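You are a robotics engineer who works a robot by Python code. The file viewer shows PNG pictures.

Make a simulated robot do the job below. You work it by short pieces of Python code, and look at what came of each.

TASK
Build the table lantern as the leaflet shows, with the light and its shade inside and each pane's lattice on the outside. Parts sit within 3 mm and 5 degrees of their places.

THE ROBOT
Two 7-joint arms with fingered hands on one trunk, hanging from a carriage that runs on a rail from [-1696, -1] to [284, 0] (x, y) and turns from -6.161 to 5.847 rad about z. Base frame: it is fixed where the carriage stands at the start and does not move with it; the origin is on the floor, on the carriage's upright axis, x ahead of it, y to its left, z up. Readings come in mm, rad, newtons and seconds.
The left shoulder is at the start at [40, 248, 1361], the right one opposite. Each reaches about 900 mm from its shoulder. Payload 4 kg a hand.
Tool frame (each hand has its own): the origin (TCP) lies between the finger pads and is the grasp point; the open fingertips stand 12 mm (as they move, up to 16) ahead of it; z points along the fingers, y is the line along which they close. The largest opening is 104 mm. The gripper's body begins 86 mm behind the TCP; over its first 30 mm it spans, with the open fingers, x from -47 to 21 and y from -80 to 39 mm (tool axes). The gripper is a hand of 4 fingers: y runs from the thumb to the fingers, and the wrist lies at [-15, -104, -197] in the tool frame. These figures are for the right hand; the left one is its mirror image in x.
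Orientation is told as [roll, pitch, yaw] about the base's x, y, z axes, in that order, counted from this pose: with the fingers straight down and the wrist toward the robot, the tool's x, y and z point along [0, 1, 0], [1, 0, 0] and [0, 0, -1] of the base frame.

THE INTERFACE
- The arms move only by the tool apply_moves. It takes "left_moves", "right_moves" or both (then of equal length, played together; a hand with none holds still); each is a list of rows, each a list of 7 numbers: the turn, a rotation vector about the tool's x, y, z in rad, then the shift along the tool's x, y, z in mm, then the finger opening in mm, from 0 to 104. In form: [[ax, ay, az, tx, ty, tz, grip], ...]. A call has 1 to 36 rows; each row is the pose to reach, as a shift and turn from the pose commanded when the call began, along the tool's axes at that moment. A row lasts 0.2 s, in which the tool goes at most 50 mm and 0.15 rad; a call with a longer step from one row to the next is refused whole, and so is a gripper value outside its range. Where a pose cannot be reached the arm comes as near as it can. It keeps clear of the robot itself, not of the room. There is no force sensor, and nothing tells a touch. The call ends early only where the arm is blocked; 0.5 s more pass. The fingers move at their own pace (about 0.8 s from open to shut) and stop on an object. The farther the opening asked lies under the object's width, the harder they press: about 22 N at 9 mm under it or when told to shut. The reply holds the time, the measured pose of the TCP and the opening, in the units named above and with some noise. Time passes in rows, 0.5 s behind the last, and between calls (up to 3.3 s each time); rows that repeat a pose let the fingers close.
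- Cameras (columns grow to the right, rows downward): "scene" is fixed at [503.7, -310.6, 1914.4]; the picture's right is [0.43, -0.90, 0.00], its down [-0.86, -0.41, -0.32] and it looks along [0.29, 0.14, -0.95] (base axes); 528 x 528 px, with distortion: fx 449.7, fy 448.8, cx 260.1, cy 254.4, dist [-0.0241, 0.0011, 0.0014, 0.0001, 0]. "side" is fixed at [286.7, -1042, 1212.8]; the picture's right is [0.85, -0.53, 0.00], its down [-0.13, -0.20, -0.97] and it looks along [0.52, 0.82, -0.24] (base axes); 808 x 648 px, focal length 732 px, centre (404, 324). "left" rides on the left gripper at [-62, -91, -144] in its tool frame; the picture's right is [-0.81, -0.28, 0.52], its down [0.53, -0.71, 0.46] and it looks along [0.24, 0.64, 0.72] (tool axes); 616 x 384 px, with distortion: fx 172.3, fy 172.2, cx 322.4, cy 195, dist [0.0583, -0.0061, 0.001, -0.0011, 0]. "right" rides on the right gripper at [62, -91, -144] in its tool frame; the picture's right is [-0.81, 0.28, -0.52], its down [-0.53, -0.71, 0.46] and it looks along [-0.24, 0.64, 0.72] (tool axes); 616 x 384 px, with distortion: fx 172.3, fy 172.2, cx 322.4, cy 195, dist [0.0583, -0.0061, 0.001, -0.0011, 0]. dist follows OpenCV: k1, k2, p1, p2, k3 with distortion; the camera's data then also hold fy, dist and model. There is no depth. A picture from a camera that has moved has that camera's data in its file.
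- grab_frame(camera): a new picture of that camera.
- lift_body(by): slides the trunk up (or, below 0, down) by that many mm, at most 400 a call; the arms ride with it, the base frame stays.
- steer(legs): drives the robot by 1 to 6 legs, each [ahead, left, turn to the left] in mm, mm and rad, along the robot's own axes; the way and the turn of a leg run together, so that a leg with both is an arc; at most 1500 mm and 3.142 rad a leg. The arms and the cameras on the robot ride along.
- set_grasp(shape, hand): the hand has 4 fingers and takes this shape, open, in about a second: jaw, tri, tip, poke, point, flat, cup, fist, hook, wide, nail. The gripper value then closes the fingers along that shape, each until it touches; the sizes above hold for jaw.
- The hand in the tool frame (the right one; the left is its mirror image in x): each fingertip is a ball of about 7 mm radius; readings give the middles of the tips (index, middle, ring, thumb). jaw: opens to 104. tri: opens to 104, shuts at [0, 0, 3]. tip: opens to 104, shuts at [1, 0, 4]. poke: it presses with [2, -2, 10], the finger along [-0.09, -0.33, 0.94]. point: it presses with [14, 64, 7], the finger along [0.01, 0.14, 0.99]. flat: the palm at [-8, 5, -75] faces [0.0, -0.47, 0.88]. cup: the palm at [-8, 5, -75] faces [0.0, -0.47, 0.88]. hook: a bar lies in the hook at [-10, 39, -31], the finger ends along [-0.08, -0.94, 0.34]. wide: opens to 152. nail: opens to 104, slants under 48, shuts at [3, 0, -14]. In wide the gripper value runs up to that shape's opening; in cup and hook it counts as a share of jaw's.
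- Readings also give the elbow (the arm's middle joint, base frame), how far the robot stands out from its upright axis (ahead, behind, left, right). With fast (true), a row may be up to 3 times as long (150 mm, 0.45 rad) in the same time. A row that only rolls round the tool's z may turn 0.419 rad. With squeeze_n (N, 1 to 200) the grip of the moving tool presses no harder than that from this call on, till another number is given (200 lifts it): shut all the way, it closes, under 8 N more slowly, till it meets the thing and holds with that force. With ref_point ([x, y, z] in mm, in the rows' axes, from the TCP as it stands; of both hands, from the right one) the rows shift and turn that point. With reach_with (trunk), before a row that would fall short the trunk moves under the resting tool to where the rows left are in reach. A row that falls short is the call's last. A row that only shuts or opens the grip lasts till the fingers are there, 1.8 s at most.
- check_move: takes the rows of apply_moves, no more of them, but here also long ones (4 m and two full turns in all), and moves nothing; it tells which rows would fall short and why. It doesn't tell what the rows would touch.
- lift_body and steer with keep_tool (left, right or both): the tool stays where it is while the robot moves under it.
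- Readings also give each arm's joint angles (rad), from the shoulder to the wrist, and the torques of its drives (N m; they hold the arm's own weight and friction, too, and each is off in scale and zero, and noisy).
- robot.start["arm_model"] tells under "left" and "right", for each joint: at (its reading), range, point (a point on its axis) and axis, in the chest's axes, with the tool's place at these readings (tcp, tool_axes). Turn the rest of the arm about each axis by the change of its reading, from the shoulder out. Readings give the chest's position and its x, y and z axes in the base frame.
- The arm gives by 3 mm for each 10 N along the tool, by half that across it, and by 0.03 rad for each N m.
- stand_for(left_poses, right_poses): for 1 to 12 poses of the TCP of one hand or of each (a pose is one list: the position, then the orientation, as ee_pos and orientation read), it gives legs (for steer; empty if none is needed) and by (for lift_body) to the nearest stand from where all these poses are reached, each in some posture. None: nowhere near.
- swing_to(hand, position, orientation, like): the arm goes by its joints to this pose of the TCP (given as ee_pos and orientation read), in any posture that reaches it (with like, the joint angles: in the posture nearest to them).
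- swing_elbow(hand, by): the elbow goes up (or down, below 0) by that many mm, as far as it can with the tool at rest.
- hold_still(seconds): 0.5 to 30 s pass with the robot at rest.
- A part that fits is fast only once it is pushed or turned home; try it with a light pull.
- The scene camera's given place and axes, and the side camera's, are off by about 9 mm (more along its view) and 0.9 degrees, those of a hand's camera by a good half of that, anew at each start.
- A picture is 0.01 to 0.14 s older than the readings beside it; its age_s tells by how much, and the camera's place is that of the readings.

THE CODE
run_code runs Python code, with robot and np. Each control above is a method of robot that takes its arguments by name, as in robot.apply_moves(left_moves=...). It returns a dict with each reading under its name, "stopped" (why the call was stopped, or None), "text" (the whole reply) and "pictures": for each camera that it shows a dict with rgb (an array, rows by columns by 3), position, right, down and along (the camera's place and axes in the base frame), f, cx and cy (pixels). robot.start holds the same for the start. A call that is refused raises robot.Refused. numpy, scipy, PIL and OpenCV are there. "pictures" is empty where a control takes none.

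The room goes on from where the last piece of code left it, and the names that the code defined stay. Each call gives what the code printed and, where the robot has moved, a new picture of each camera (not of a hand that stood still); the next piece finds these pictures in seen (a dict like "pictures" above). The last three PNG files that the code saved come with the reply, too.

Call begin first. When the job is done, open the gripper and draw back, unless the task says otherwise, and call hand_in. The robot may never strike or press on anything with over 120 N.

Request:
begin()

```text
The code runs in /workdir/runs/start0.
time_s: 0.0
left_ee_pos: [529.8, 79.2, 1195.0]
left_orientation: [0.001, -0.001, 0.001]
left_opening: 103.9
left_shape: jaw
left_fingertips: [[-5.7, 58.6, 3.1], [11.0, 59.3, 4.0], [28.3, 59.8, -0.2], [0.0, -59.3, 1.6]]
left_joint angles: [0.656, 0.04, -0.464, 2.009, 0.044, -2.0, 0.483]
left_joint torques: [12.82, -2.83, 2.1, 6.18, -0.41, 0.64, 0.06]
left_elbow: [260.1, 244.3, 1118.0]
right_ee_pos: [382.4, -365.2, 1124.9]
right_orientation: [0.0, 0.0, 0.0]
right_opening: 103.5
right_shape: jaw
right_fingertips: [[5.8, 58.1, 3.2], [-10.3, 59.0, 3.5], [-27.9, 59.5, 0.0], [0.0, -59.0, 1.4]]
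right_joint angles: [0.187, 2.176, -0.564, 2.499, 0.895, -0.518, 1.293]
right_joint torques: [5.36, 10.5, 6.01, -1.75, -0.31, 0.21, -0.01]
right_elbow: [34.4, -523.4, 1532.4]
trunk travel left (down, up): [-483.0, 280.0]
robot x, y, heading: [4.1, 0.6, -0.003]
stands out: [605.0, 94.0, 317.0, 606.0]
chest position: [0.0, -0.5, 1361.0]
chest axes: [[1.0, 0.0, 0.0], [0.0, 1.0, 0.0], [0.0, 0.0, 1.0]]
at 0 s; pictures: scene, right, left, side
```

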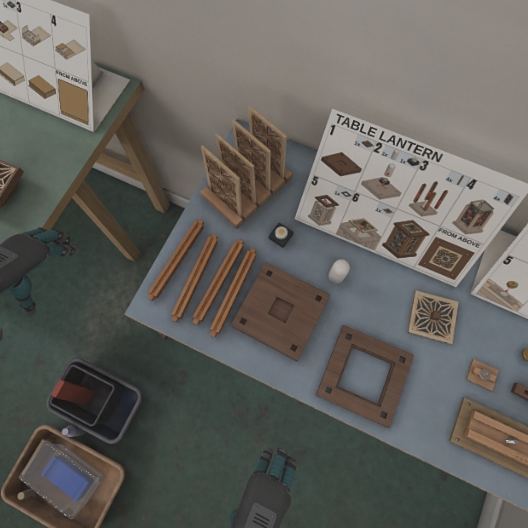

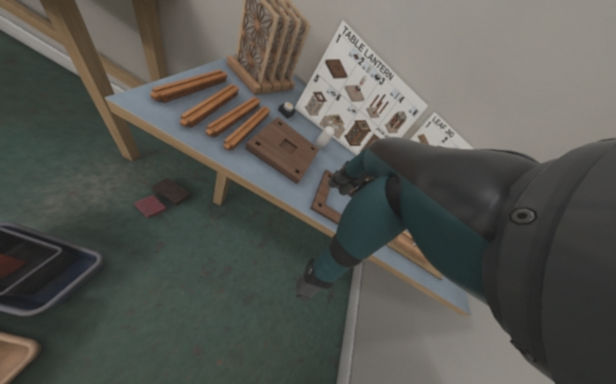

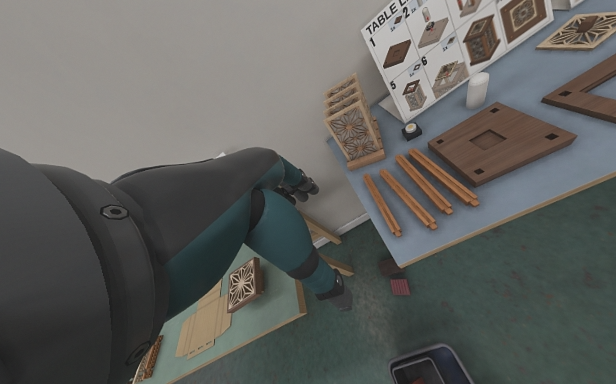

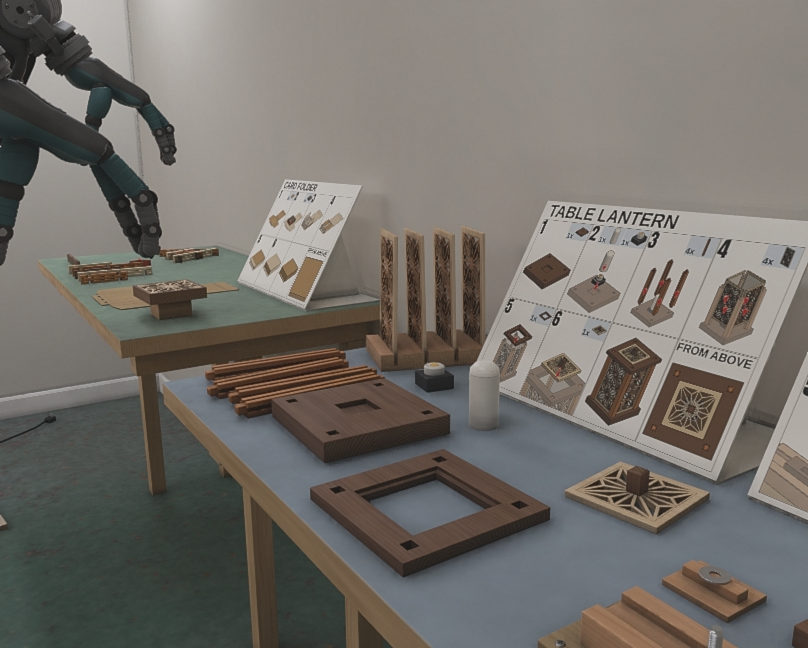

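```python
from PIL import Image
import cv2, json, time
st=robot.start
for k,v in st.items():
    if k not in('pictures','text'): print(k, v)
for k,p in st['pictures'].items():
    print(k,{a:b for a,b in p.items() if a!='rgb'})
def crop(p,box,s,name):
    im=Image.fromarray(p['rgb'] if isinstance(p,dict) else p).crop(box)
    im=im.resize((int(im.width*s),int(im.height*s)),Image.BICUBIC); im.save(name)
crop(st['pictures']['side'],(470,190,808,490),4,'a.png')
crop(st['pictures']['scene'],(290,100,528,300),5,'b.png')
crop(st['pictures']['side'],(180,210,560,590),3.5,'c.png')
```

```text
stopped None
time_s 0.0
left_ee_pos [529.8, 79.2, 1195.0]
left_orientation [0.001, -0.001, 0.001]
left_opening 103.9
left_shape jaw
left_fingertips [[-5.7, 58.6, 3.1], [11.0, 59.3, 4.0], [28.3, 59.8, -0.2], [0.0, -59.3, 1.6]]
left_joint angles [0.656, 0.04, -0.464, 2.009, 0.044, -2.0, 0.483]
left_joint torques [12.82, -2.83, 2.1, 6.18, -0.41, 0.64, 0.06]
left_elbow [260.1, 244.3, 1118.0]
right_ee_pos [382.4, -365.2, 1124.9]
right_orientation [0.0, 0.0, 0.0]
right_opening 103.5
right_shape jaw
right_fingertips [[5.8, 58.1, 3.2], [-10.3, 59.0, 3.5], [-27.9, 59.5, 0.0], [0.0, -59.0, 1.4]]
right_joint angles [0.187, 2.176, -0.564, 2.499, 0.895, -0.518, 1.293]
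right_joint torques [5.36, 10.5, 6.01, -1.75, -0.31, 0.21, -0.01]
right_elbow [34.4, -523.4, 1532.4]
trunk travel left (down, up) [-483.0, 280.0]
robot x, y, heading [4.1, 0.6, -0.003]
stands out [605.0, 94.0, 317.0, 606.0]
chest position [0.0, -0.5, 1361.0]
chest axes [[1.0, 0.0, 0.0], [0.0, 1.0, 0.0], [0.0, 0.0, 1.0]]
arm_model {'left': {'at': [0.65659, 0.03979, -0.46478, 2.00852, 0.04451, -1.99997, 0.48328], 'range': [[-1.15192, 2.96706], [-0.40143, 2.56563], [-2.56563, 2.56563], [0.03491, 2.51327], [-2.86234, 2.86234], [-2.00713, 2.00713], [-3.00197, 3.00197]], 'point': [[40.0, 176.5, 0.0], [40.0, 248.3, 0.0], [99.4, 252.1, -77.0], [260.0, 247.4, -240.4], [330.6, 195.1, -163.7], [424.4, 94.1, 31.6], [457.5, 94.1, -12.3]], 'axis': [[0.0, -1.0, 0.0], [0.7921, 0.0, 0.6105], [-0.61, -0.0397, 0.7914], [-0.3333, -0.8932, -0.3018], [-0.3926, 0.4225, -0.8169], [-0.3711, -0.8855, -0.2796], [-0.6019, 0.0, 0.7986]], 'slides': [False, False, False, False, False, False, False], 'tcp': [528.9, 79.1, -165.6], 'tool_axes': [[0.0, 1.0, 0.0], [1.0, 0.0, 0.0001], [0.0001, 0.0, -1.0]]}, 'right': {'at': [0.18727, 2.17625, -0.56374, 2.49949, 0.89588, -0.51801, 1.29329], 'range': [[-1.15192, 2.96706], [-0.40143, 2.56563], [-2.56563, 2.56563], [0.03491, 2.51327], [-2.86234, 2.86234], [-2.00713, 2.00713], [-3.00197, 3.00197]], 'point': [[40.0, -176.5, 0.0], [40.0, -248.3, 0.0], [29.7, -328.3, 54.4], [33.7, -524.4, 173.0], [125.2, -493.5, 107.7], [276.1, -379.6, -38.6], [309.2, -379.6, -82.6]], 'axis': [[0.0, -1.0, 0.0], [-0.9825, 0.0, -0.1862], [-0.1059, -0.8223, 0.5592], [0.3957, 0.481, 0.7823], [0.6311, 0.4764, -0.6122], [0.7681, -0.2741, 0.5787], [0.6017, 0.0001, -0.7987]], 'slides': [False, False, False, False, False, False, False], 'tcp': [380.5, -364.6, -235.9], 'tool_axes': [[0.0, 1.0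, 0.0002], [1.0, 0.0, -0.0001], [-0.0001, 0.0002, -1.0]]}}
scene {'position': array([ 503.7, -310.6, 1914.4]), 'right': array([ 0.431 , -0.9023,  0.    ]), 'down': array([-0.8551, -0.4085, -0.3193]), 'along': array([ 0.2881,  0.1376, -0.9476]), 'f': 449.7, 'cx': 260.1, 'cy': 254.4, 'fy': 448.8, 'dist': array([-0.0241,  0.0011,  0.0014,  0.0001,  0.    ]), 'model': 'radial', 'age_s': 0.054}
right {'position': array([ 289.9, -301.7, 1268.2]), 'right': array([ 0.2758, -0.8103,  0.5171]), 'down': array([-0.713 , -0.5333, -0.4553]), 'along': array([ 0.6446, -0.243 , -0.7249]), 'f': 172.3, 'cx': 322.4, 'cy': 195.0, 'fy': 172.2, 'dist': array([ 0.0583, -0.0061,  0.001 , -0.0011,  0.    ]), 'model': 'radial', 'age_s': 0.039}
left {'position': array([ 436.9,   16.2, 1338.6]), 'right': array([-0.276 , -0.8103, -0.5169]), 'down': array([-0.7134,  0.5331, -0.4547]), 'along': array([ 0.644 ,  0.2433, -0.7254]), 'f': 172.3, 'cx': 322.4, 'cy': 195.0, 'fy': 172.2, 'dist': array([ 0.0583, -0.0061,  0.001 , -0.0011,  0.    ]), 'model': 'radial', 'age_s': 0.027}
side {'position': array([  286.7, -1042. ,  1212.8]), 'right': array([ 0.8474, -0.531 ,  0.    ]), 'down': array([-0.1276, -0.2036, -0.9707]), 'along': array([ 0.5154,  0.8226, -0.2403]), 'f': 732.3, 'cx': 404.0, 'cy': 324.0, 'age_s': 0.034}
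at 0 s; pictures: a.png, b.png, c.png
```

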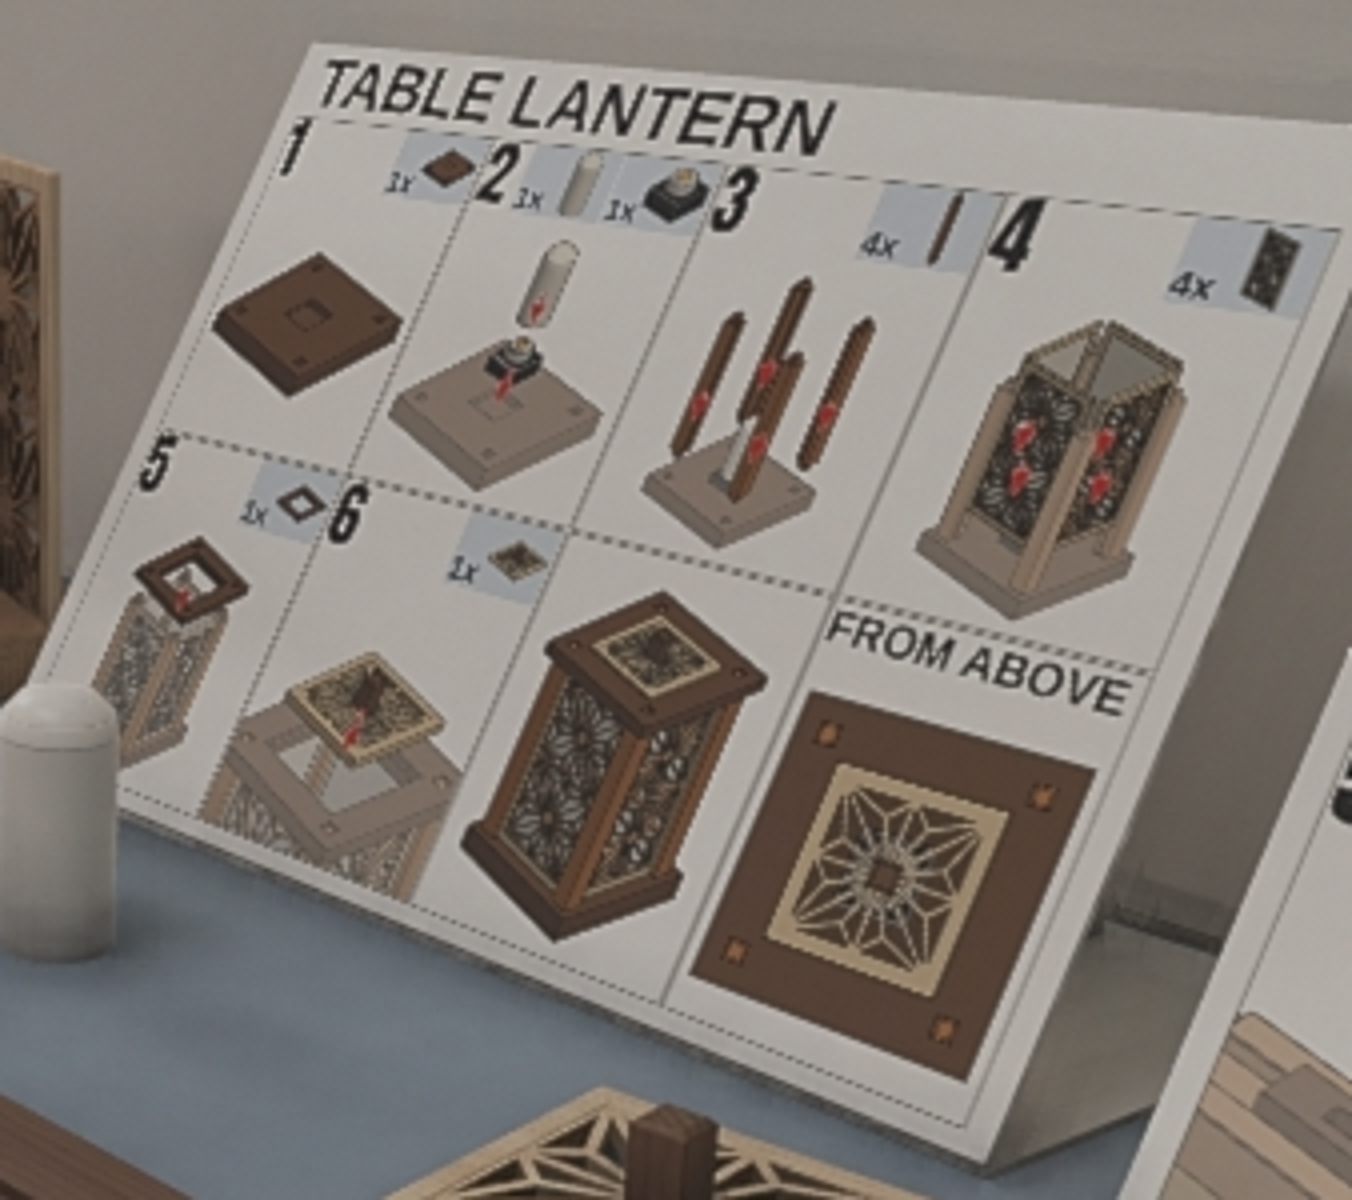

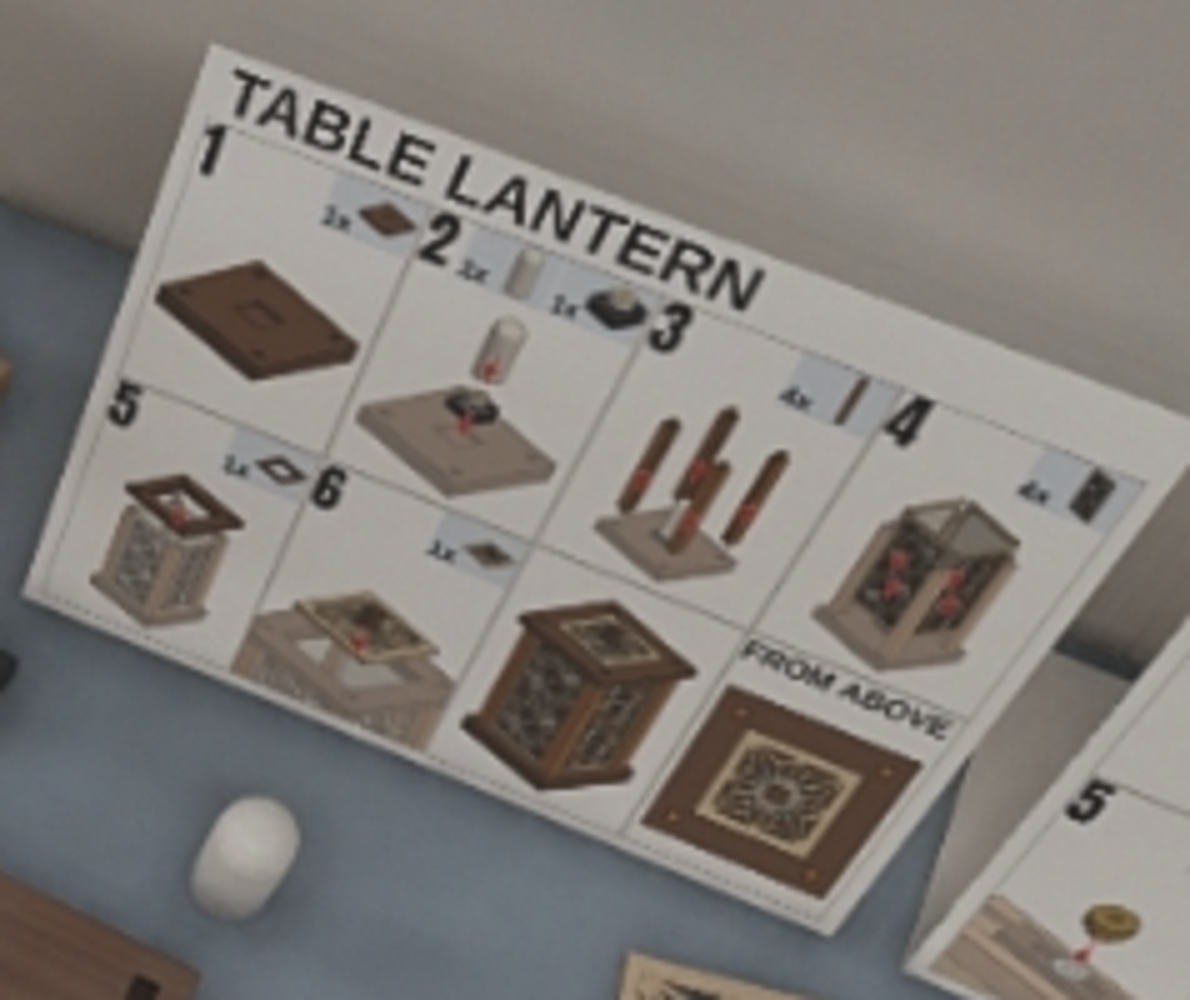

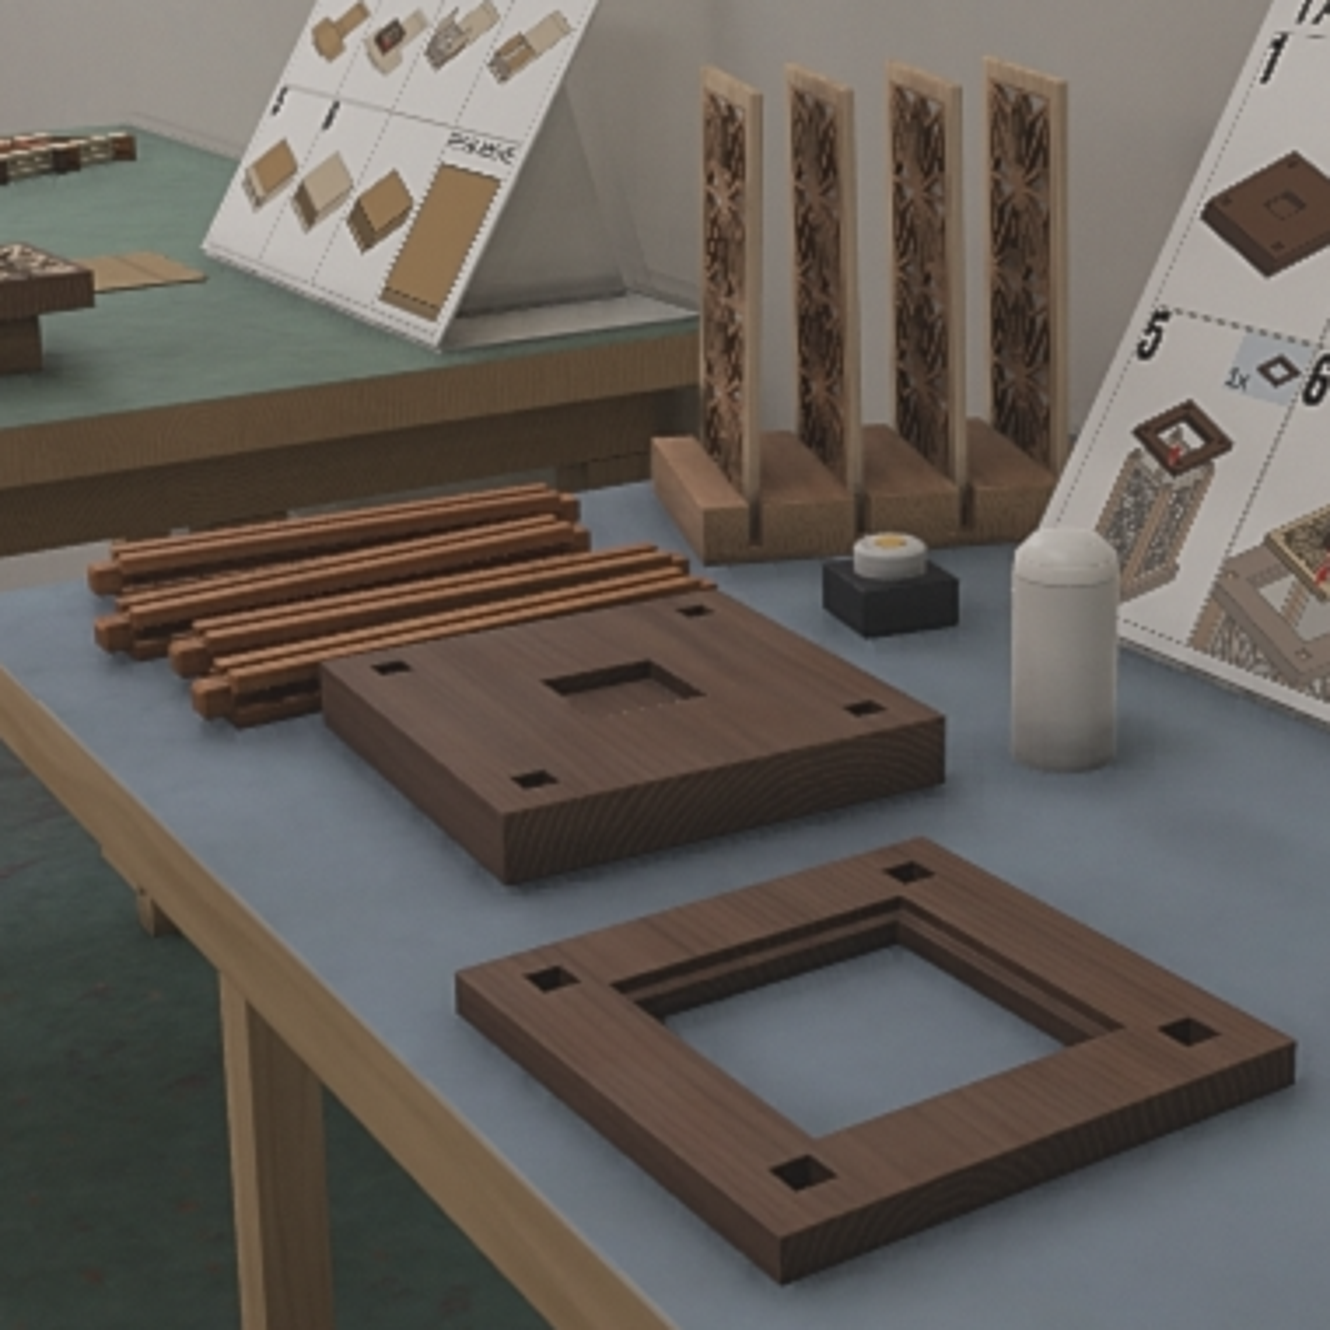

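```python
from scipy.spatial.transform import Rotation as Rot
from scipy.optimize import least_squares
np.set_printoptions(precision=2,suppress=True,linewidth=160)
def camR(p): return np.array([p['right'],p['down'],p['along']],float)
def proj(p,X):
    X=np.atleast_2d(np.array(X,float)); q=(X-p['position'])@camR(p).T
    x=q[:,0]/q[:,2]; y=q[:,1]/q[:,2]
    if 'dist' in p:
        k1,k2,p1,p2,k3=p['dist']; r2=x*x+y*y; g=1+k1*r2+k2*r2**2+k3*r2**3
        x,y=x*g+2*p1*x*y+p2*(r2+2*x*x), y*g+p1*(r2+2*y*y)+2*p2*x*y
    return np.c_[x*p['f']+p['cx'],y*p.get('fy',p['f'])+p['cy']]
def ray(p,uv):
    uv=np.atleast_2d(np.array(uv,float))
    xd=(uv[:,0]-p['cx'])/p['f']; yd=(uv[:,1]-p['cy'])/p.get('fy',p['f']); x=xd.copy(); y=yd.copy()
    if 'dist' in p:
        k1,k2,p1,p2,k3=p['dist']
        for i in range(40):
            r2=x*x+y*y; g=1+k1*r2+k2*r2**2+k3*r2**3
            x,y=(xd-2*p1*x*y-p2*(r2+2*x*x))/g,(yd-p1*(r2+2*y*y)-2*p2*x*y)/g
    d=np.c_[x,y,np.ones_like(x)]@camR(p); return d/np.linalg.norm(d,axis=1)[:,None]
def onz(p,uv,z):
    d=ray(p,uv); t=(z-p['position'][2])/d[:,2]; return p['position']+d*t[:,None]
def tri(obs):
    A=np.zeros((3,3)); b=np.zeros(3)
    for p,uv in obs:
        d=ray(p,uv)[0]; M=np.eye(3)-np.outer(d,d); A+=M; b+=M@p['position']
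    X=np.linalg.solve(A,b)
    return X,[proj(p,X)[0]-uv for p,uv in obs]
g=robot.grab_frame(camera='scene'); print(g.keys(), g['text'])
def grab(c,n=1):
    fs=[robot.grab_frame(camera=c) for i in range(n)]
    ps=[f['pictures'][c] for f in fs]
    p=dict(ps[-1]); p['rgb']=np.round(np.mean([q['rgb'].astype(float) for q in ps],0)).astype(np.uint8)
    p['rgbf']=np.mean([q['rgb'].astype(np.float32) for q in ps],0)
    for k in('position','right','down','along'): p[k]=np.mean([q[k] for q in ps],0)
    p['rd']=fs[-1]
    return p
t=time.time(); S0=grab('scene',6); D0=grab('side',6); print(time.time()-t)
from PIL import ImageDraw
def zoom(p,box,s,name,pts=None,gam=1.0,lines=None,grid=True):
    a=p['rgb'] if isinstance(p,dict) else p
    a=a.astype(np.float32)
    x0,y0,x1,y1=[int(round(v)) for v in box]; x0=max(x0,0);y0=max(y0,0);x1=min(x1,a.shape[1]);y1=min(y1,a.shape[0])
    c=a[y0:y1,x0:x1]
    c=cv2.resize(c,None,fx=s,fy=s,interpolation=cv2.INTER_CUBIC)
    c=np.clip(c,0,255); hi=np.percentile(c,99.8); c=255*np.clip(c/hi,0,1)**gam
    im=Image.fromarray(c.astype(np.uint8)); d=ImageDraw.Draw(im)
    T=lambda u,v:((u-x0+.5)*s,(v-y0+.5)*s)
    if grid:
        stp=10 if s>=5 else 20 if s>=2.5 else 50
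        for u in range((x0//stp+1)*stp,x1,stp):
            X=T(u,0)[0]; d.line([(X,0),(X,8)],fill=(255,255,0)); d.text((X+2,8),str(u),fill=(255,255,0))
        for v in range((y0//stp+1)*stp,y1,stp):
            Y=T(0,v)[1]; d.line([(0,Y),(8,Y)],fill=(255,255,0)); d.text((10,Y-5),str(v),fill=(255,255,0))
    if pts is not None:
        for u,v in pts:
            X,Y=T(u,v); d.ellipse([X-2,Y-2,X+2,Y+2],outline=(0,255,0))
    if lines is not None:
        for L in lines:
            d.line([T(u,v) for u,v in L],fill=(0,255,0))
    if name: im.save(name)
    return im
zoom(S0,(135,200,345,375),6,'a.png',gam=.8)
zoom(S0,(300,270,480,440),6,'b.png',gam=.8)
zoom(D0,(195,330,400,440),7,'c.png',gam=.8)
```

```text
dict_keys(['stopped', 'text', 'taken', 'pictures']) taken
16.43821382522583
at 0 s; pictures: a.png, b.png, c.png
```

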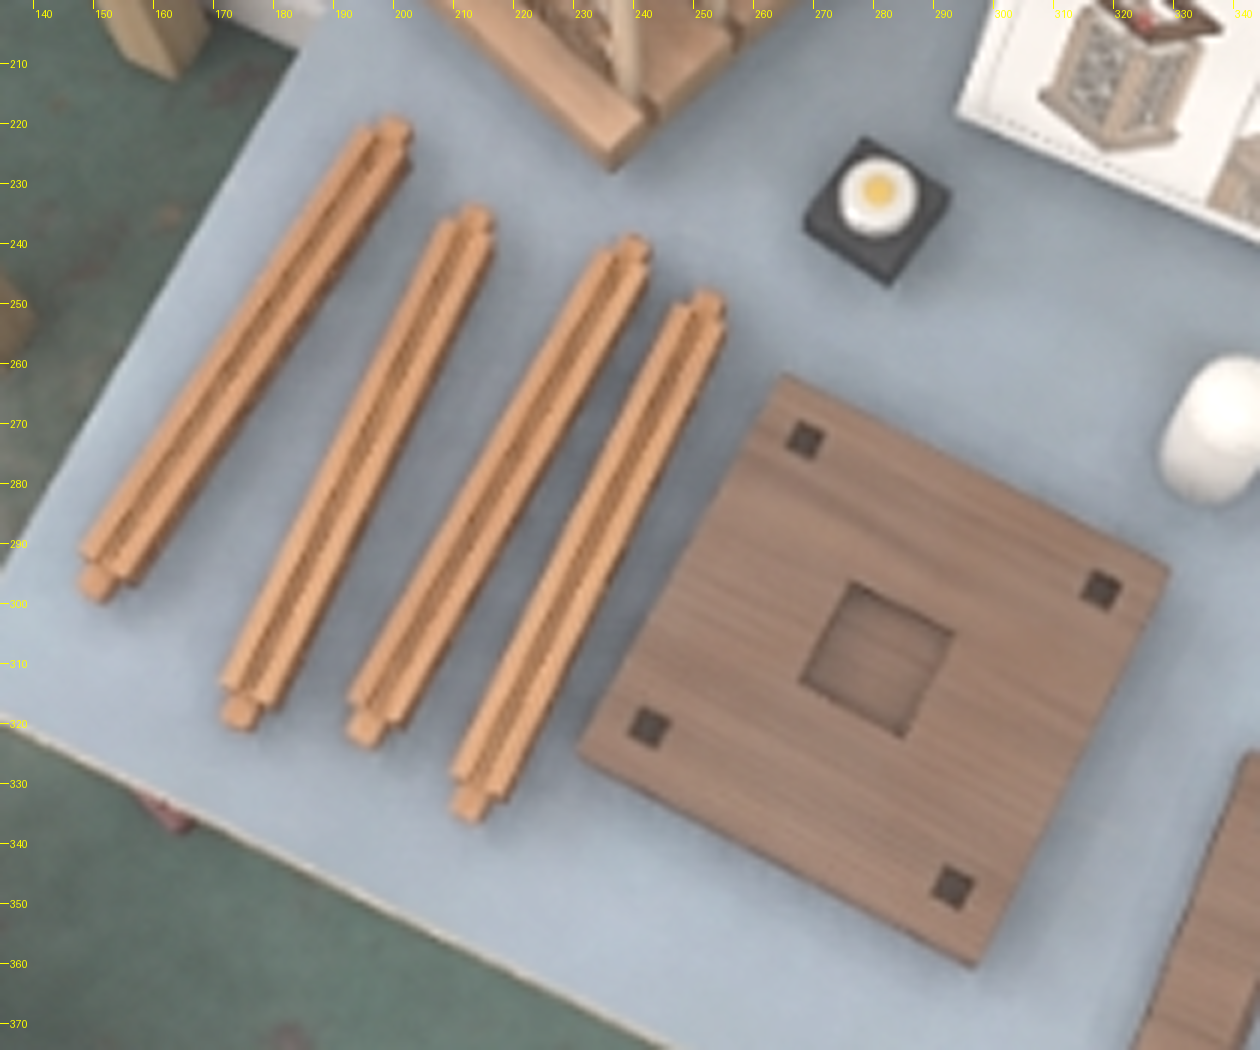

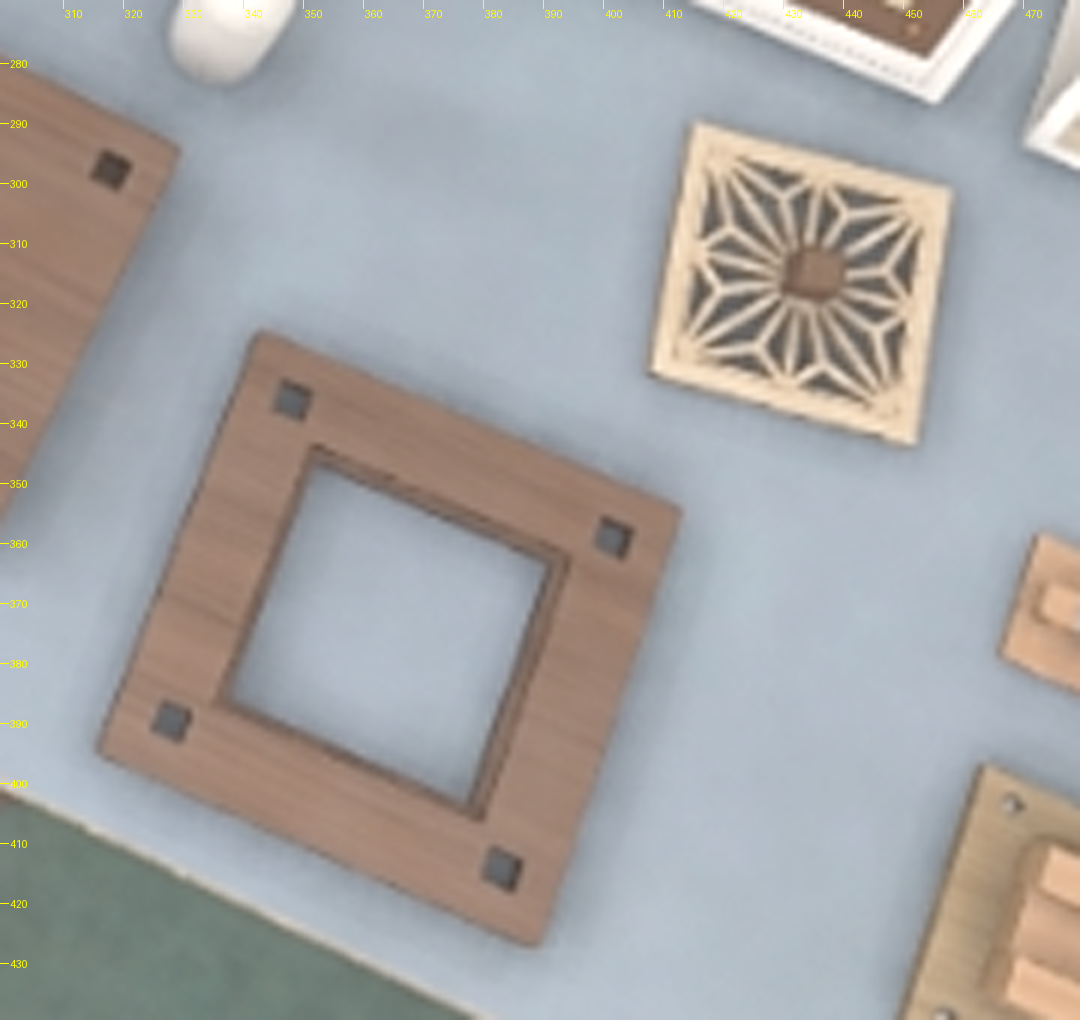

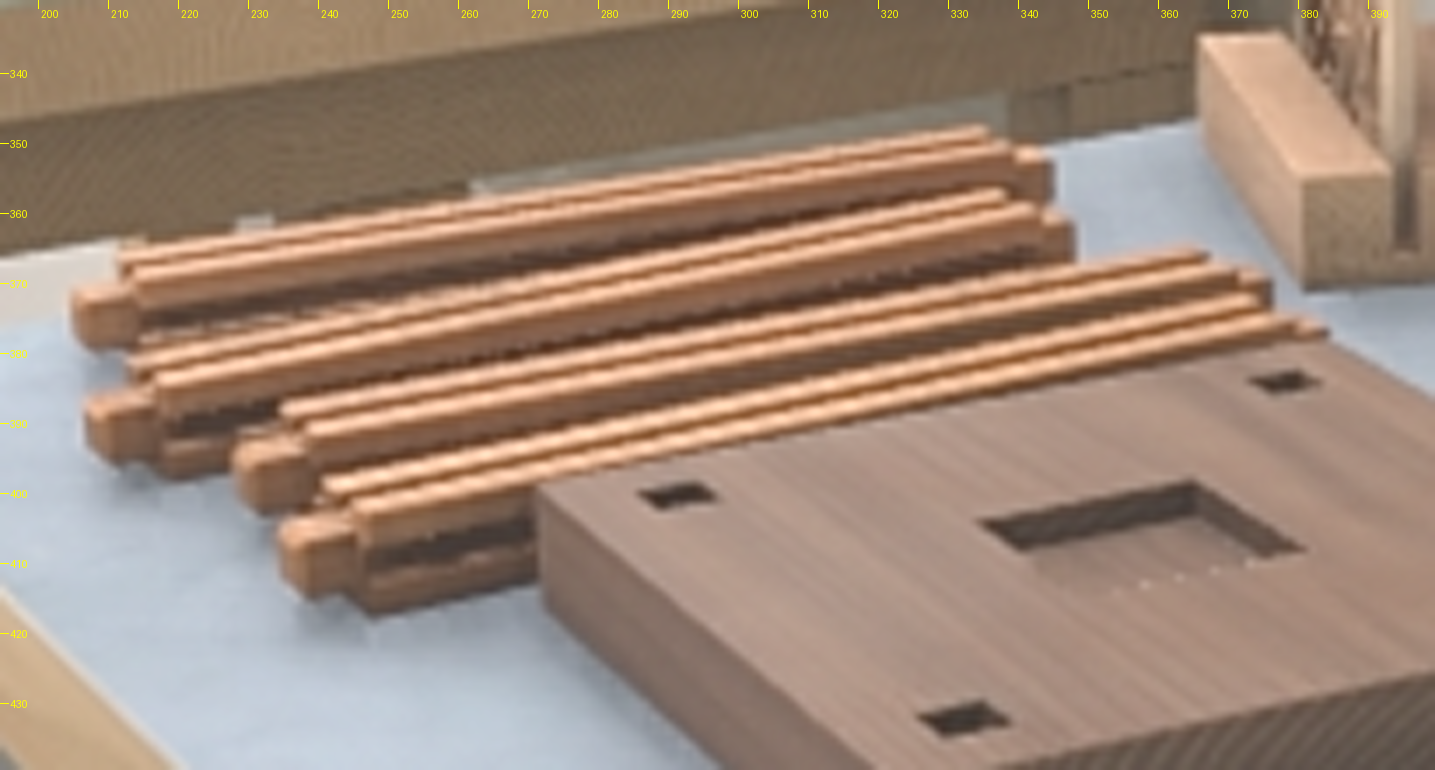

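```python
zoom(D0,(260,365,510,475),6,'a.png',gam=.8)
zoom(D0,(300,440,560,585),5.5,'b.png',gam=.8)
zoom(S0,(190,95,310,255),7,'c.png',gam=.8)
P={'b_nl':((230.6,324.8),(271.2,398.6)),'b_nr':((296.8,360.8),(323.5,442.2)),'b_fr':((329.3,294.2),(449.6,414.2)),'b_fl':((264.8,261.3),(382,378)),
'f_nl':((315.3,394.6),(309.8,487.3)),'f_nr':((389.4,427.3),(402.2,563.3)),'f_fr':((413.1,354.3),(549.8,507.8)),'f_fl':((342.5,324.2),(442.5,449.2))}
for k,(a,b) in P.items():
    X,r=tri([(S0,a),(D0,b)]); print(k,X,r)
```

```text
b_nl [ 629.26 -172.06  884.03] [array([-1.39,  1.4 ]), array([ 3.37, -0.47])]
b_nr [ 621.71 -342.47  885.18] [array([-1.1 ,  1.07]), array([ 2.95, -0.53])]
b_fr [ 793.32 -348.02  886.24] [array([-1.47,  1.1 ]), array([ 3.31, -0.88])]
b_fl [ 799.44 -176.16  885.15] [array([-2.13,  1.77]), array([ 4.47, -1.02])]
f_nl [ 573.44 -409.91  870.96] [array([-1.22,  1.26]), array([ 3.72, -0.67])]
f_nr [ 579.04 -581.43  873.14] [array([-1.66,  1.48]), array([ 5.59, -1.29])]
f_fr [ 749.71 -575.15  873.18] [array([-1.67,  1.03]), array([ 4.41, -1.28])]
f_fl [ 744.21 -403.88  871.59] [array([-1.62,  1.24]), array([ 3.95, -1.01])]
at 0 s; pictures: a.png, b.png, c.png
```

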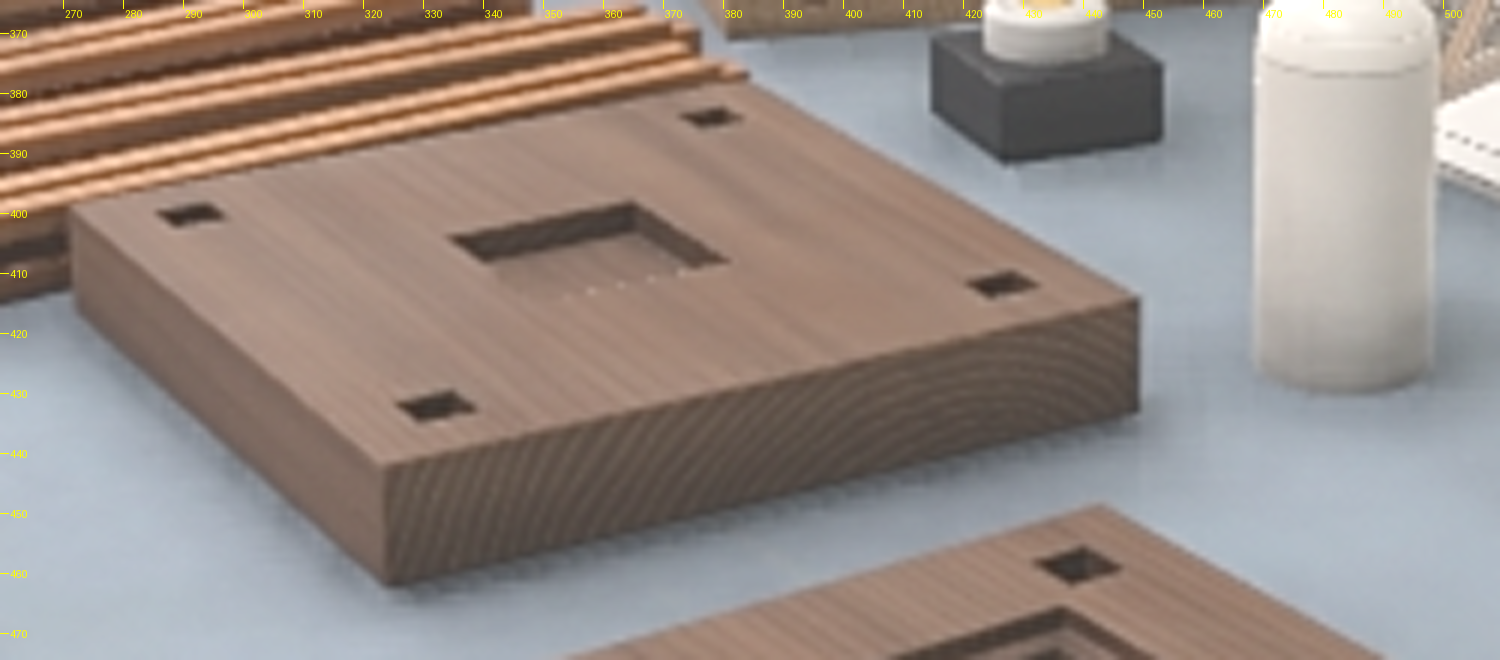

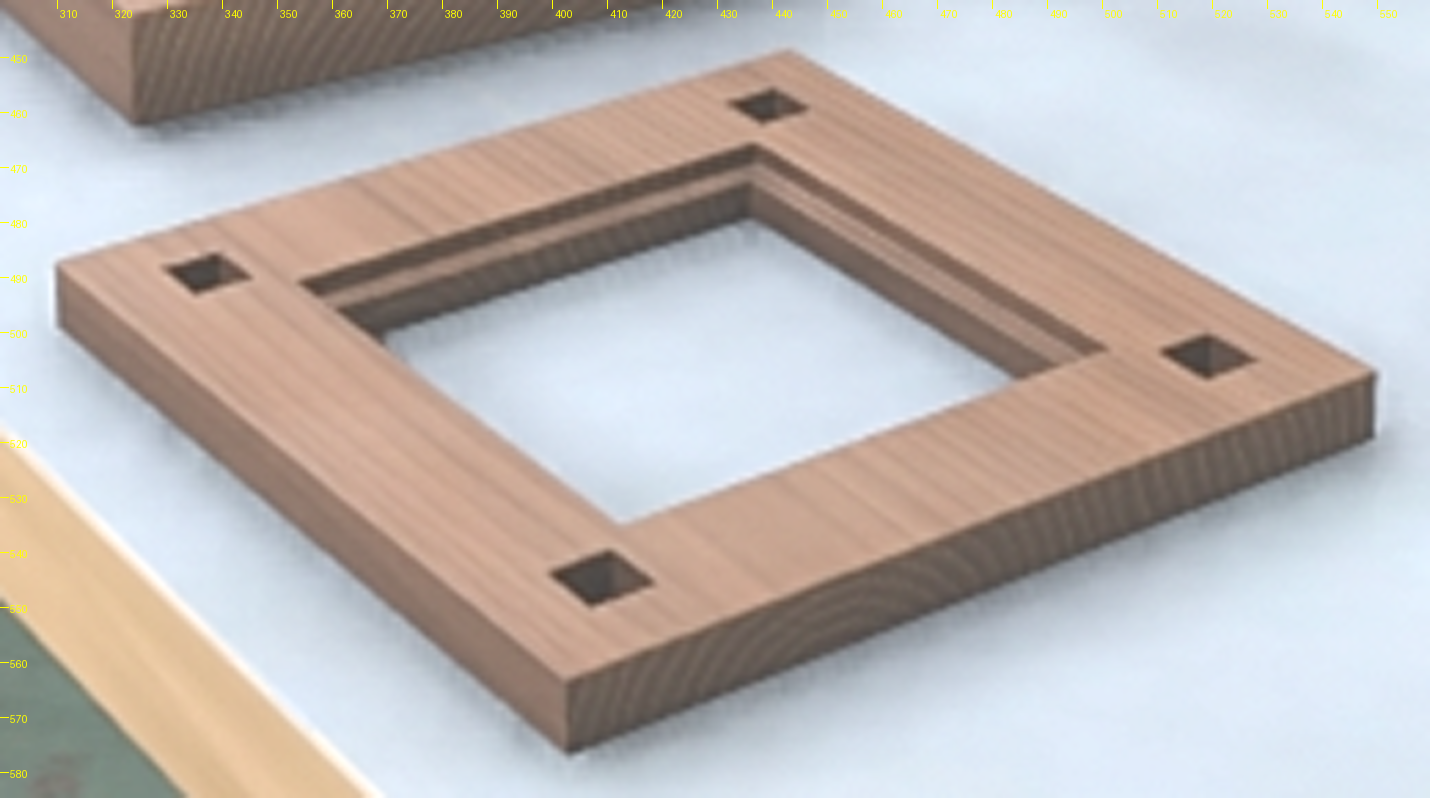

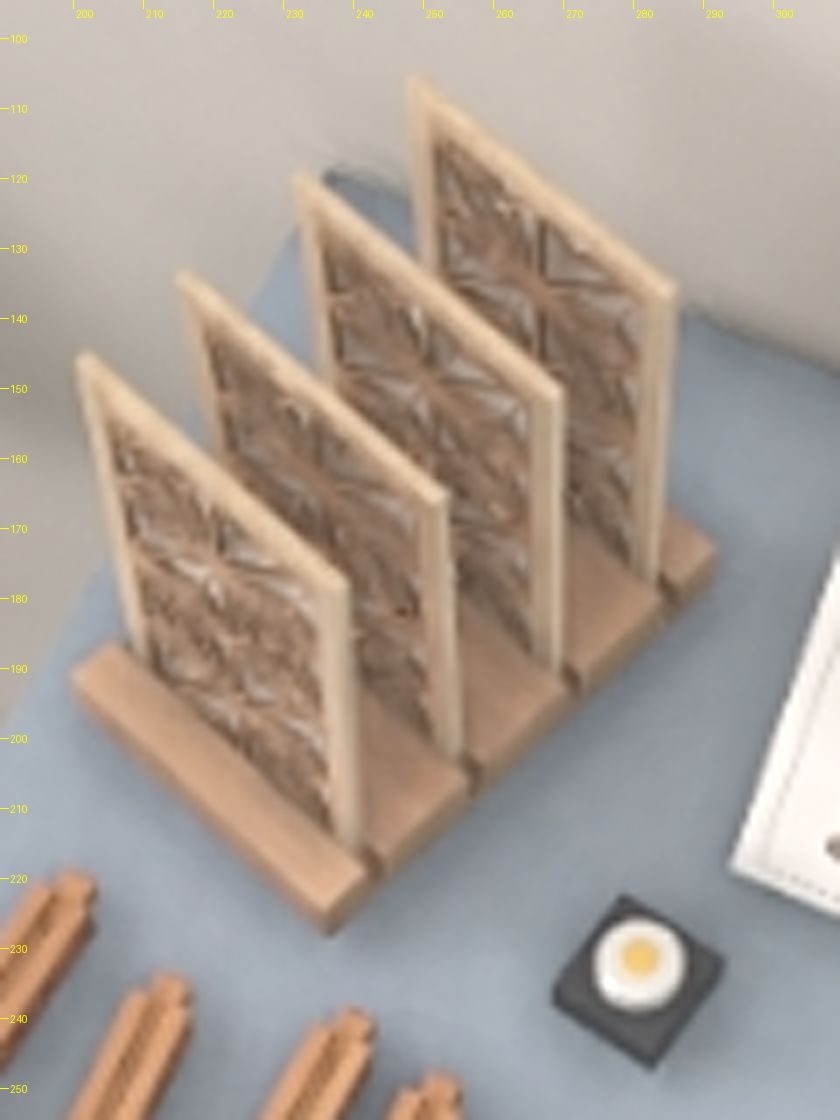

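```python
P={'pane1_tr':((238,177.5),(396.5,236.5)),'pane1_tl':((201.5,145.5),(381.5,229)),'pane4_tr':((285,135.7),(483,232.5)),'pane4_tl':((249,106),(463,226.5)),
'rack_nr':((236,225),(380.5,354.7)),'light_top':((280.8,231.5),(434,364.5)),'shade_top':((340.5,264),(484,363)),'knob':((436,315),(637.5,470)),
'p1n':((150,296.5),(206,375)),'p1f':((200.5,220.5),(344,354)),'p4n':((212,334),(236,409)),'p4f':((253,249.5),(383,379))}
for k,(a,b) in P.items():
    X,r=tri([(S0,a),(D0,b)]); print(k,X,r)
R0=np.array([[0,1,0],[1,0,0],[0,0,-1.]]).T
def o2R(o): return Rot.from_euler('xyz',o).as_matrix()@R0
def R2o(R): return Rot.from_matrix(R@R0.T).as_euler('xyz')
def rv(v): return Rot.from_rotvec(v).as_matrix()
def Rz(d): return rv([0,0,np.radians(d)])
def Ry(d): return rv([0,np.radians(d),0])
def Rx(d): return rv([np.radians(d),0,0])
AM=robot.start['arm_model']
def fk(h,q,full=False):
    m=AM[h]; R=np.eye(3); t=np.zeros(3); pts=[];axs=[]
    for i in range(7):
        a=np.array(m['axis'][i]); a=a/np.linalg.norm(a); p=np.array(m['point'][i]); Ri=cv2.Rodrigues(a*(q[i]-m['at'][i]))[0]
        pts.append(R@p+t); axs.append(R@a)
        t=R@(p-Ri@p)+t; R=R@Ri
    P_=R@np.array(m['tcp'])+t; Rt=R@np.array(m['tool_axes']).T
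    return (P_,Rt,np.array(pts),np.array(axs)) if full else (P_,Rt)
def ik(h,P_,R_,chest,head=0,q0=None,n=12,seed=0):
    Rc=Rz(head); Pl=Rc.T@(np.array(P_)-chest); Rl=Rc.T@R_
    rg=np.array(AM[h]['range']); mid=rg.mean(1); hw=(rg[:,1]-rg[:,0])/2; rs=np.random.RandomState(seed); out=[]
    for k in range(n):
        q=np.array(q0,float) if (q0 is not None and k==0) else mid+hw*rs.uniform(-.7,.7,7)
        for it in range(80):
            p,R,pts,axs=fk(h,q,True)
            e=np.r_[(Pl-p)/300,cv2.Rodrigues(Rl@R.T)[0].ravel()]
            J=np.r_[np.cross(axs,p-pts).T/300,axs.T]
            Ji=J.T@np.linalg.inv(J@J.T+1e-3*np.eye(6))
            u=(q-mid)/hw; g=-0.3*u**5
            dq=Ji@e+(np.eye(7)-np.linalg.pinv(J)@J)@g*(it<65)
            dq*=min(1,0.5/np.abs(dq).max()); q=np.clip(q+dq,rg[:,0],rg[:,1])
        if np.linalg.norm(e)<3e-3:
            out.append((np.min(hw-np.abs(q-mid)),q,Rc@pts[3]+chest))
    out.sort(key=lambda a:-a[0]); return out
tests={'light':((860,-170,880),Rz(0)@R0),'base':((710,-260,890),R0),'postpick1':((700,20,872),Rz(90)@R0),'postpick4':((700,-140,872),Rz(90)@R0),
'pane4':((1010,-90,1040),Rz(-15)@R0),'pane1':((890,-50,1040),Rz(-15)@R0),'pn':((645,-260,1280),R0),'pr':((710,-325,1280),Rz(90)@R0),'pl':((710,-195,1280),Rz(-90)@R0),'pf':((775,-260,1280),Rz(180)@R0),
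'pf2':((775,-260,1070),Rz(180)@R0),'postn':((645,-325,1000),Rz(90)@np.array([[0,0,1],[0,-1,0],[1,0,0.]]).T),'postn2':((645,-325,1000),np.array([[0,0,1],[0,-1,0],[1,0,0.]]).T),'lid':((820,-610,880),R0)}
for x0,z0 in((200,1361),(280,1361)):
  for k,(P_,R_) in tests.items():
    s=''
    for h in('right','left'):
        o=ik(h,P_,R_,np.array([x0,0,z0]),n=5)
        s+=f' | {h} '+(f'{o[0][0]:.2f} {o[0][1]}' if o else 'none')
    print(x0,k,s)
```

```text
pane1_tr [ 888.3   -70.41 1072.18] [array([-2.2,  1.7]), array([ 3.58, -0.96])]
pane1_tl [ 923.82   35.61 1071.5 ] [array([-2.29,  1.81]), array([ 3.55, -0.9 ])]
pane4_tr [1021.93 -117.36 1075.22] [array([-2.26,  1.58]), array([ 3.47, -1.26])]
pane4_tl [1059.57  -12.59 1072.57] [array([-2.05,  1.5 ]), array([ 3.02, -1.04])]
rack_nr [855.59 -72.39 885.24] [array([-1.54,  1.26]), array([ 2.97, -0.67])]
light_top [ 885.09 -180.13  892.27] [array([-1.57,  1.19]), array([ 3.07, -0.82])]
shade_top [ 852.37 -340.94  941.79] [array([-1.97,  1.35]), array([ 4.01, -1.22])]
knob [ 853.5  -588.9   891.94] [array([-1.3 ,  0.66]), array([ 3.09, -1.02])]
p1n [607.36  35.61 863.76] [array([-1.92,  1.96]), array([ 4.23, -0.38])]
p1f [835.39  17.65 866.92] [array([-1.15,  0.97]), array([ 2.18, -0.42])]
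p4n [ 592.5  -140.23  866.67] [array([-1.7,  1.8]), array([ 4.26, -0.51])]
p4f [ 821.99 -135.64  867.8 ] [array([-1.3 ,  1.07]), array([ 2.65, -0.59])]
200 light  | right 0.90 [ 0.89  0.5  -1.27  1.21  0.51 -0.86  0.94] | left none
code4:35: RuntimeWarning: divide by zero encountered in scalar divide
  dq*=min(1,0.5/np.abs(dq).max()); q=np.clip(q+dq,rg[:,0],rg[:,1])
200 base  | right 0.67 [ 0.6   0.99 -1.17  1.85  0.37 -0.91  1.12] | left none
200 postpick1  | right 0.76 [ 1.    0.38 -1.54  1.27 -1.52  0.77  2.24] | left 0.30 [ 1.22 -0.1  -1.98  0.96 -1.91  1.68 -0.35]
200 postpick4  | right 1.05 [ 0.95  0.72 -1.47  1.4  -1.34  0.84  1.95] | left none
200 pane4  | right none | left none
200 pane1  | right 0.63 [ 1.19  0.23 -1.31  1.17  0.56 -1.33  1.23] | left 0.48 [ 1.49  0.08 -1.83  1.01 -2.02  0.84 -2.22]
200 pn  | right 0.18 [ 1.79  1.32 -1.41  2.33 -1.82  1.46 -2.13] | left 0.04 [ 2.07 -0.36 -1.69  1.22 -1.68  1.46 -1.54]
200 pr  | right 0.48 [ 1.77  1.15 -1.53  1.53 -0.91  1.53  2.02] | left none
200 pl  | right 0.15 [ 2.28  0.44 -2.15  1.69  1.84 -1.86  2.54] | left 0.38 [ 1.95 -0.02 -1.78  1.14 -0.81  0.98  2.58]
200 pf  | right none | left none
200 pf2  | right 0.09 [ 1.57  0.39 -1.93  0.8  -1.07  1.91  0.39] | left none
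200 postn  | right 0.92 [ 0.55  1.25 -1.41  1.42  0.51  1.03  2.08] | left none
200 postn2  | right 0.56 [-0.45  0.36 -0.31  1.95  1.65  1.07  0.19] | left 0.08 [ 0.48 -0.33 -1.49  1.03 -1.28 -0.78  0.23]
200 lid  | right 0.47 [1.17 0.36 2.01 0.51 2.23 0.83 1.78] | left none
280 light  | right 0.95 [ 0.76  0.67 -1.25  1.56  0.37 -0.98  1.09] | left 0.09 [ 0.92 -0.31 -1.41  0.68  0.26 -1.04  1.28]
280 base  | right 0.44 [ 0.42  1.13 -1.13  2.08  0.21 -0.95  1.26] | left none
280 postpick1  | right 0.64 [ 0.51  0.4  -1.02  1.59 -2.07  1.06  2.36] | left 0.32 [ 1.27 -0.03 -2.06  1.31 -1.83  1.69 -0.09]
280 postpick4  | right 0.81 [ 0.84  0.88 -1.45  1.71 -1.53  0.76  2.13] | left none
280 pane4  | right 0.63 [ 1.51  0.23 -1.85  1.01 -2.11  1.03 -1.84] | left 0.15 [ 1.4  -0.25 -1.73  0.4  -1.87  0.8  -2.58]
280 pane1  | right 0.62 [ 1.58  0.35 -1.92  1.55 -2.24  1.23 -1.45] | left 0.63 [ 1.54  0.23 -1.87  1.42 -2.19  0.95 -1.91]
280 pn  | right none | left 0.04 [ 2.19 -0.37 -1.66  1.42 -1.58  1.48 -1.35]
280 pr  | right 0.49 [-0.24  2.07  0.26  1.84 -0.47  1.24  1.78] | left none
280 pl  | right 0.18 [ 2.43  0.51 -2.17  1.98  1.96 -1.83  2.7 ] | left 0.39 [ 2.23  0.02 -1.99  1.48 -0.53  0.72  2.61]
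280 pf  | right none | left none
280 pf2  | right 0.21 [ 1.63  0.66 -1.93  1.35 -1.06  1.79  0.64] | left none
280 postn  | right 0.91 [ 0.2   1.39 -1.2   1.6   0.54  1.06  1.94] | left none
280 postn2  | right 0.44 [-0.64  0.52 -0.4   2.07  1.62  1.25  0.3 ] | left 0.11 [ 0.29 -0.29 -1.51  1.18 -1.37 -0.84  0.11]
280 lid  | right 0.50 [ 1.19  1.19 -1.95  1.05 -0.81  0.27  2.5 ] | left none
at 0 s; pictures: none, as the robot has not moved
```

```python
def show(r,hands=('right','left')):
    print('stopped:',r['stopped'],'t',r['time_s'])
    for h in hands:
        print(h,r[h+'_ee_pos'],r[h+'_orientation'],'open',r[h+'_opening'],'q',r[h+'_joint angles'],'elb',r[h+'_elbow'])
r=robot.steer(legs=[[260,0,0]]); print(r['text'])
for i in range(4):
    r=robot.hold_still(seconds=0.5); print(r['right_ee_pos'],r['right_orientation'],r['left_ee_pos'],r['robot x, y, heading'],r['chest position'],r['right_joint torques'])
for i in range(3):
    p=robot.grab_frame(camera='right')['pictures']['right']; np.set_printoptions(precision=4); print(p['position'],p['along'],p['right'])
np.set_printoptions(precision=2)
```

```text
time_s: 2.1
left_ee_pos: [789.3, 80.0, 1196.0]
left_orientation: [0.001, -0.001, 0.001]
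left_opening: 103.9
left_shape: jaw
left_fingertips: [[-5.7, 58.6, 3.1], [11.0, 59.3, 4.0], [28.3, 59.8, -0.2], [0.0, -59.3, 1.6]]
left_joint angles: [0.656, 0.04, -0.464, 2.009, 0.044, -2.0, 0.483]
left_joint torques: [12.82, -2.42, 2.19, 5.99, -0.41, 0.75, 0.1]
left_elbow: [521.1, 246.1, 1119.6]
right_ee_pos: [641.4, -364.2, 1125.9]
right_orientation: [0.0, 0.0, 0.0]
right_opening: 103.5
right_shape: jaw
right_fingertips: [[5.8, 58.1, 3.2], [-10.3, 59.0, 3.5], [-27.9, 59.5, 0.0], [0.0, -59.0, 1.4]]
right_joint angles: [0.187, 2.176, -0.564, 2.499, 0.895, -0.518, 1.293]
right_joint torques: [5.64, 10.01, 5.86, -1.64, -0.37, 0.17, -0.01]
right_elbow: [292.4, -522.3, 1535.6]
trunk travel left (down, up): [-483.0, 280.0]
robot x, y, heading: [259.0, -1.7, -0.0]
stands out: [605.0, 94.0, 317.0, 606.0]
chest position: [260.5, 1.1, 1360.9]
chest axes: [[1.0, 0.0, 0.0001], [0.0, 1.0, 0.0], [-0.0001, 0.0, 1.0]]
[641.9, -364.1, 1125.8] [0.0, 0.0, 0.0] [789.8, 80.1, 1195.9] [259.5, -1.7, -0.0] [261.0, 1.1, 1360.9] [5.28, 10.08, 5.96, -1.76, -0.31, 0.2, 0.0]
[641.6, -366.4, 1124.5] [0.0, 0.0, 0.0] [790.4, 78.9, 1194.2] [258.8, -3.0, 0.003] [260.9, -1.0, 1360.1] [5.1, 10.57, 6.02, -1.54, -0.28, 0.23, 0.0]
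[641.6, -366.4, 1124.5] [0.0, 0.0, 0.0] [790.3, 78.8, 1194.2] [258.8, -3.0, 0.003] [260.9, -1.0, 1360.1] [5.35, 10.52, 6.0, -1.61, -0.28, 0.2, -0.01]
[641.6, -366.5, 1124.5] [0.0, 0.0, 0.0] [790.3, 78.8, 1194.2] [258.8, -3.0, 0.003] [260.9, -1.0, 1360.1] [5.27, 10.56, 6.03, -1.71, -0.28, 0.21, 0.02]
[ 550.8 -302.1 1267.8] [ 0.6444 -0.2443 -0.7246] [ 0.2742 -0.8107  0.5172]
[ 550.8 -302.1 1267.8] [ 0.6444 -0.2443 -0.7246] [ 0.2742 -0.8107  0.5172]
[ 550.8 -302.1 1267.8] [ 0.6444 -0.2443 -0.7246] [ 0.2742 -0.8107  0.5172]
at 4 s; pictures: scene, right, left, side
```

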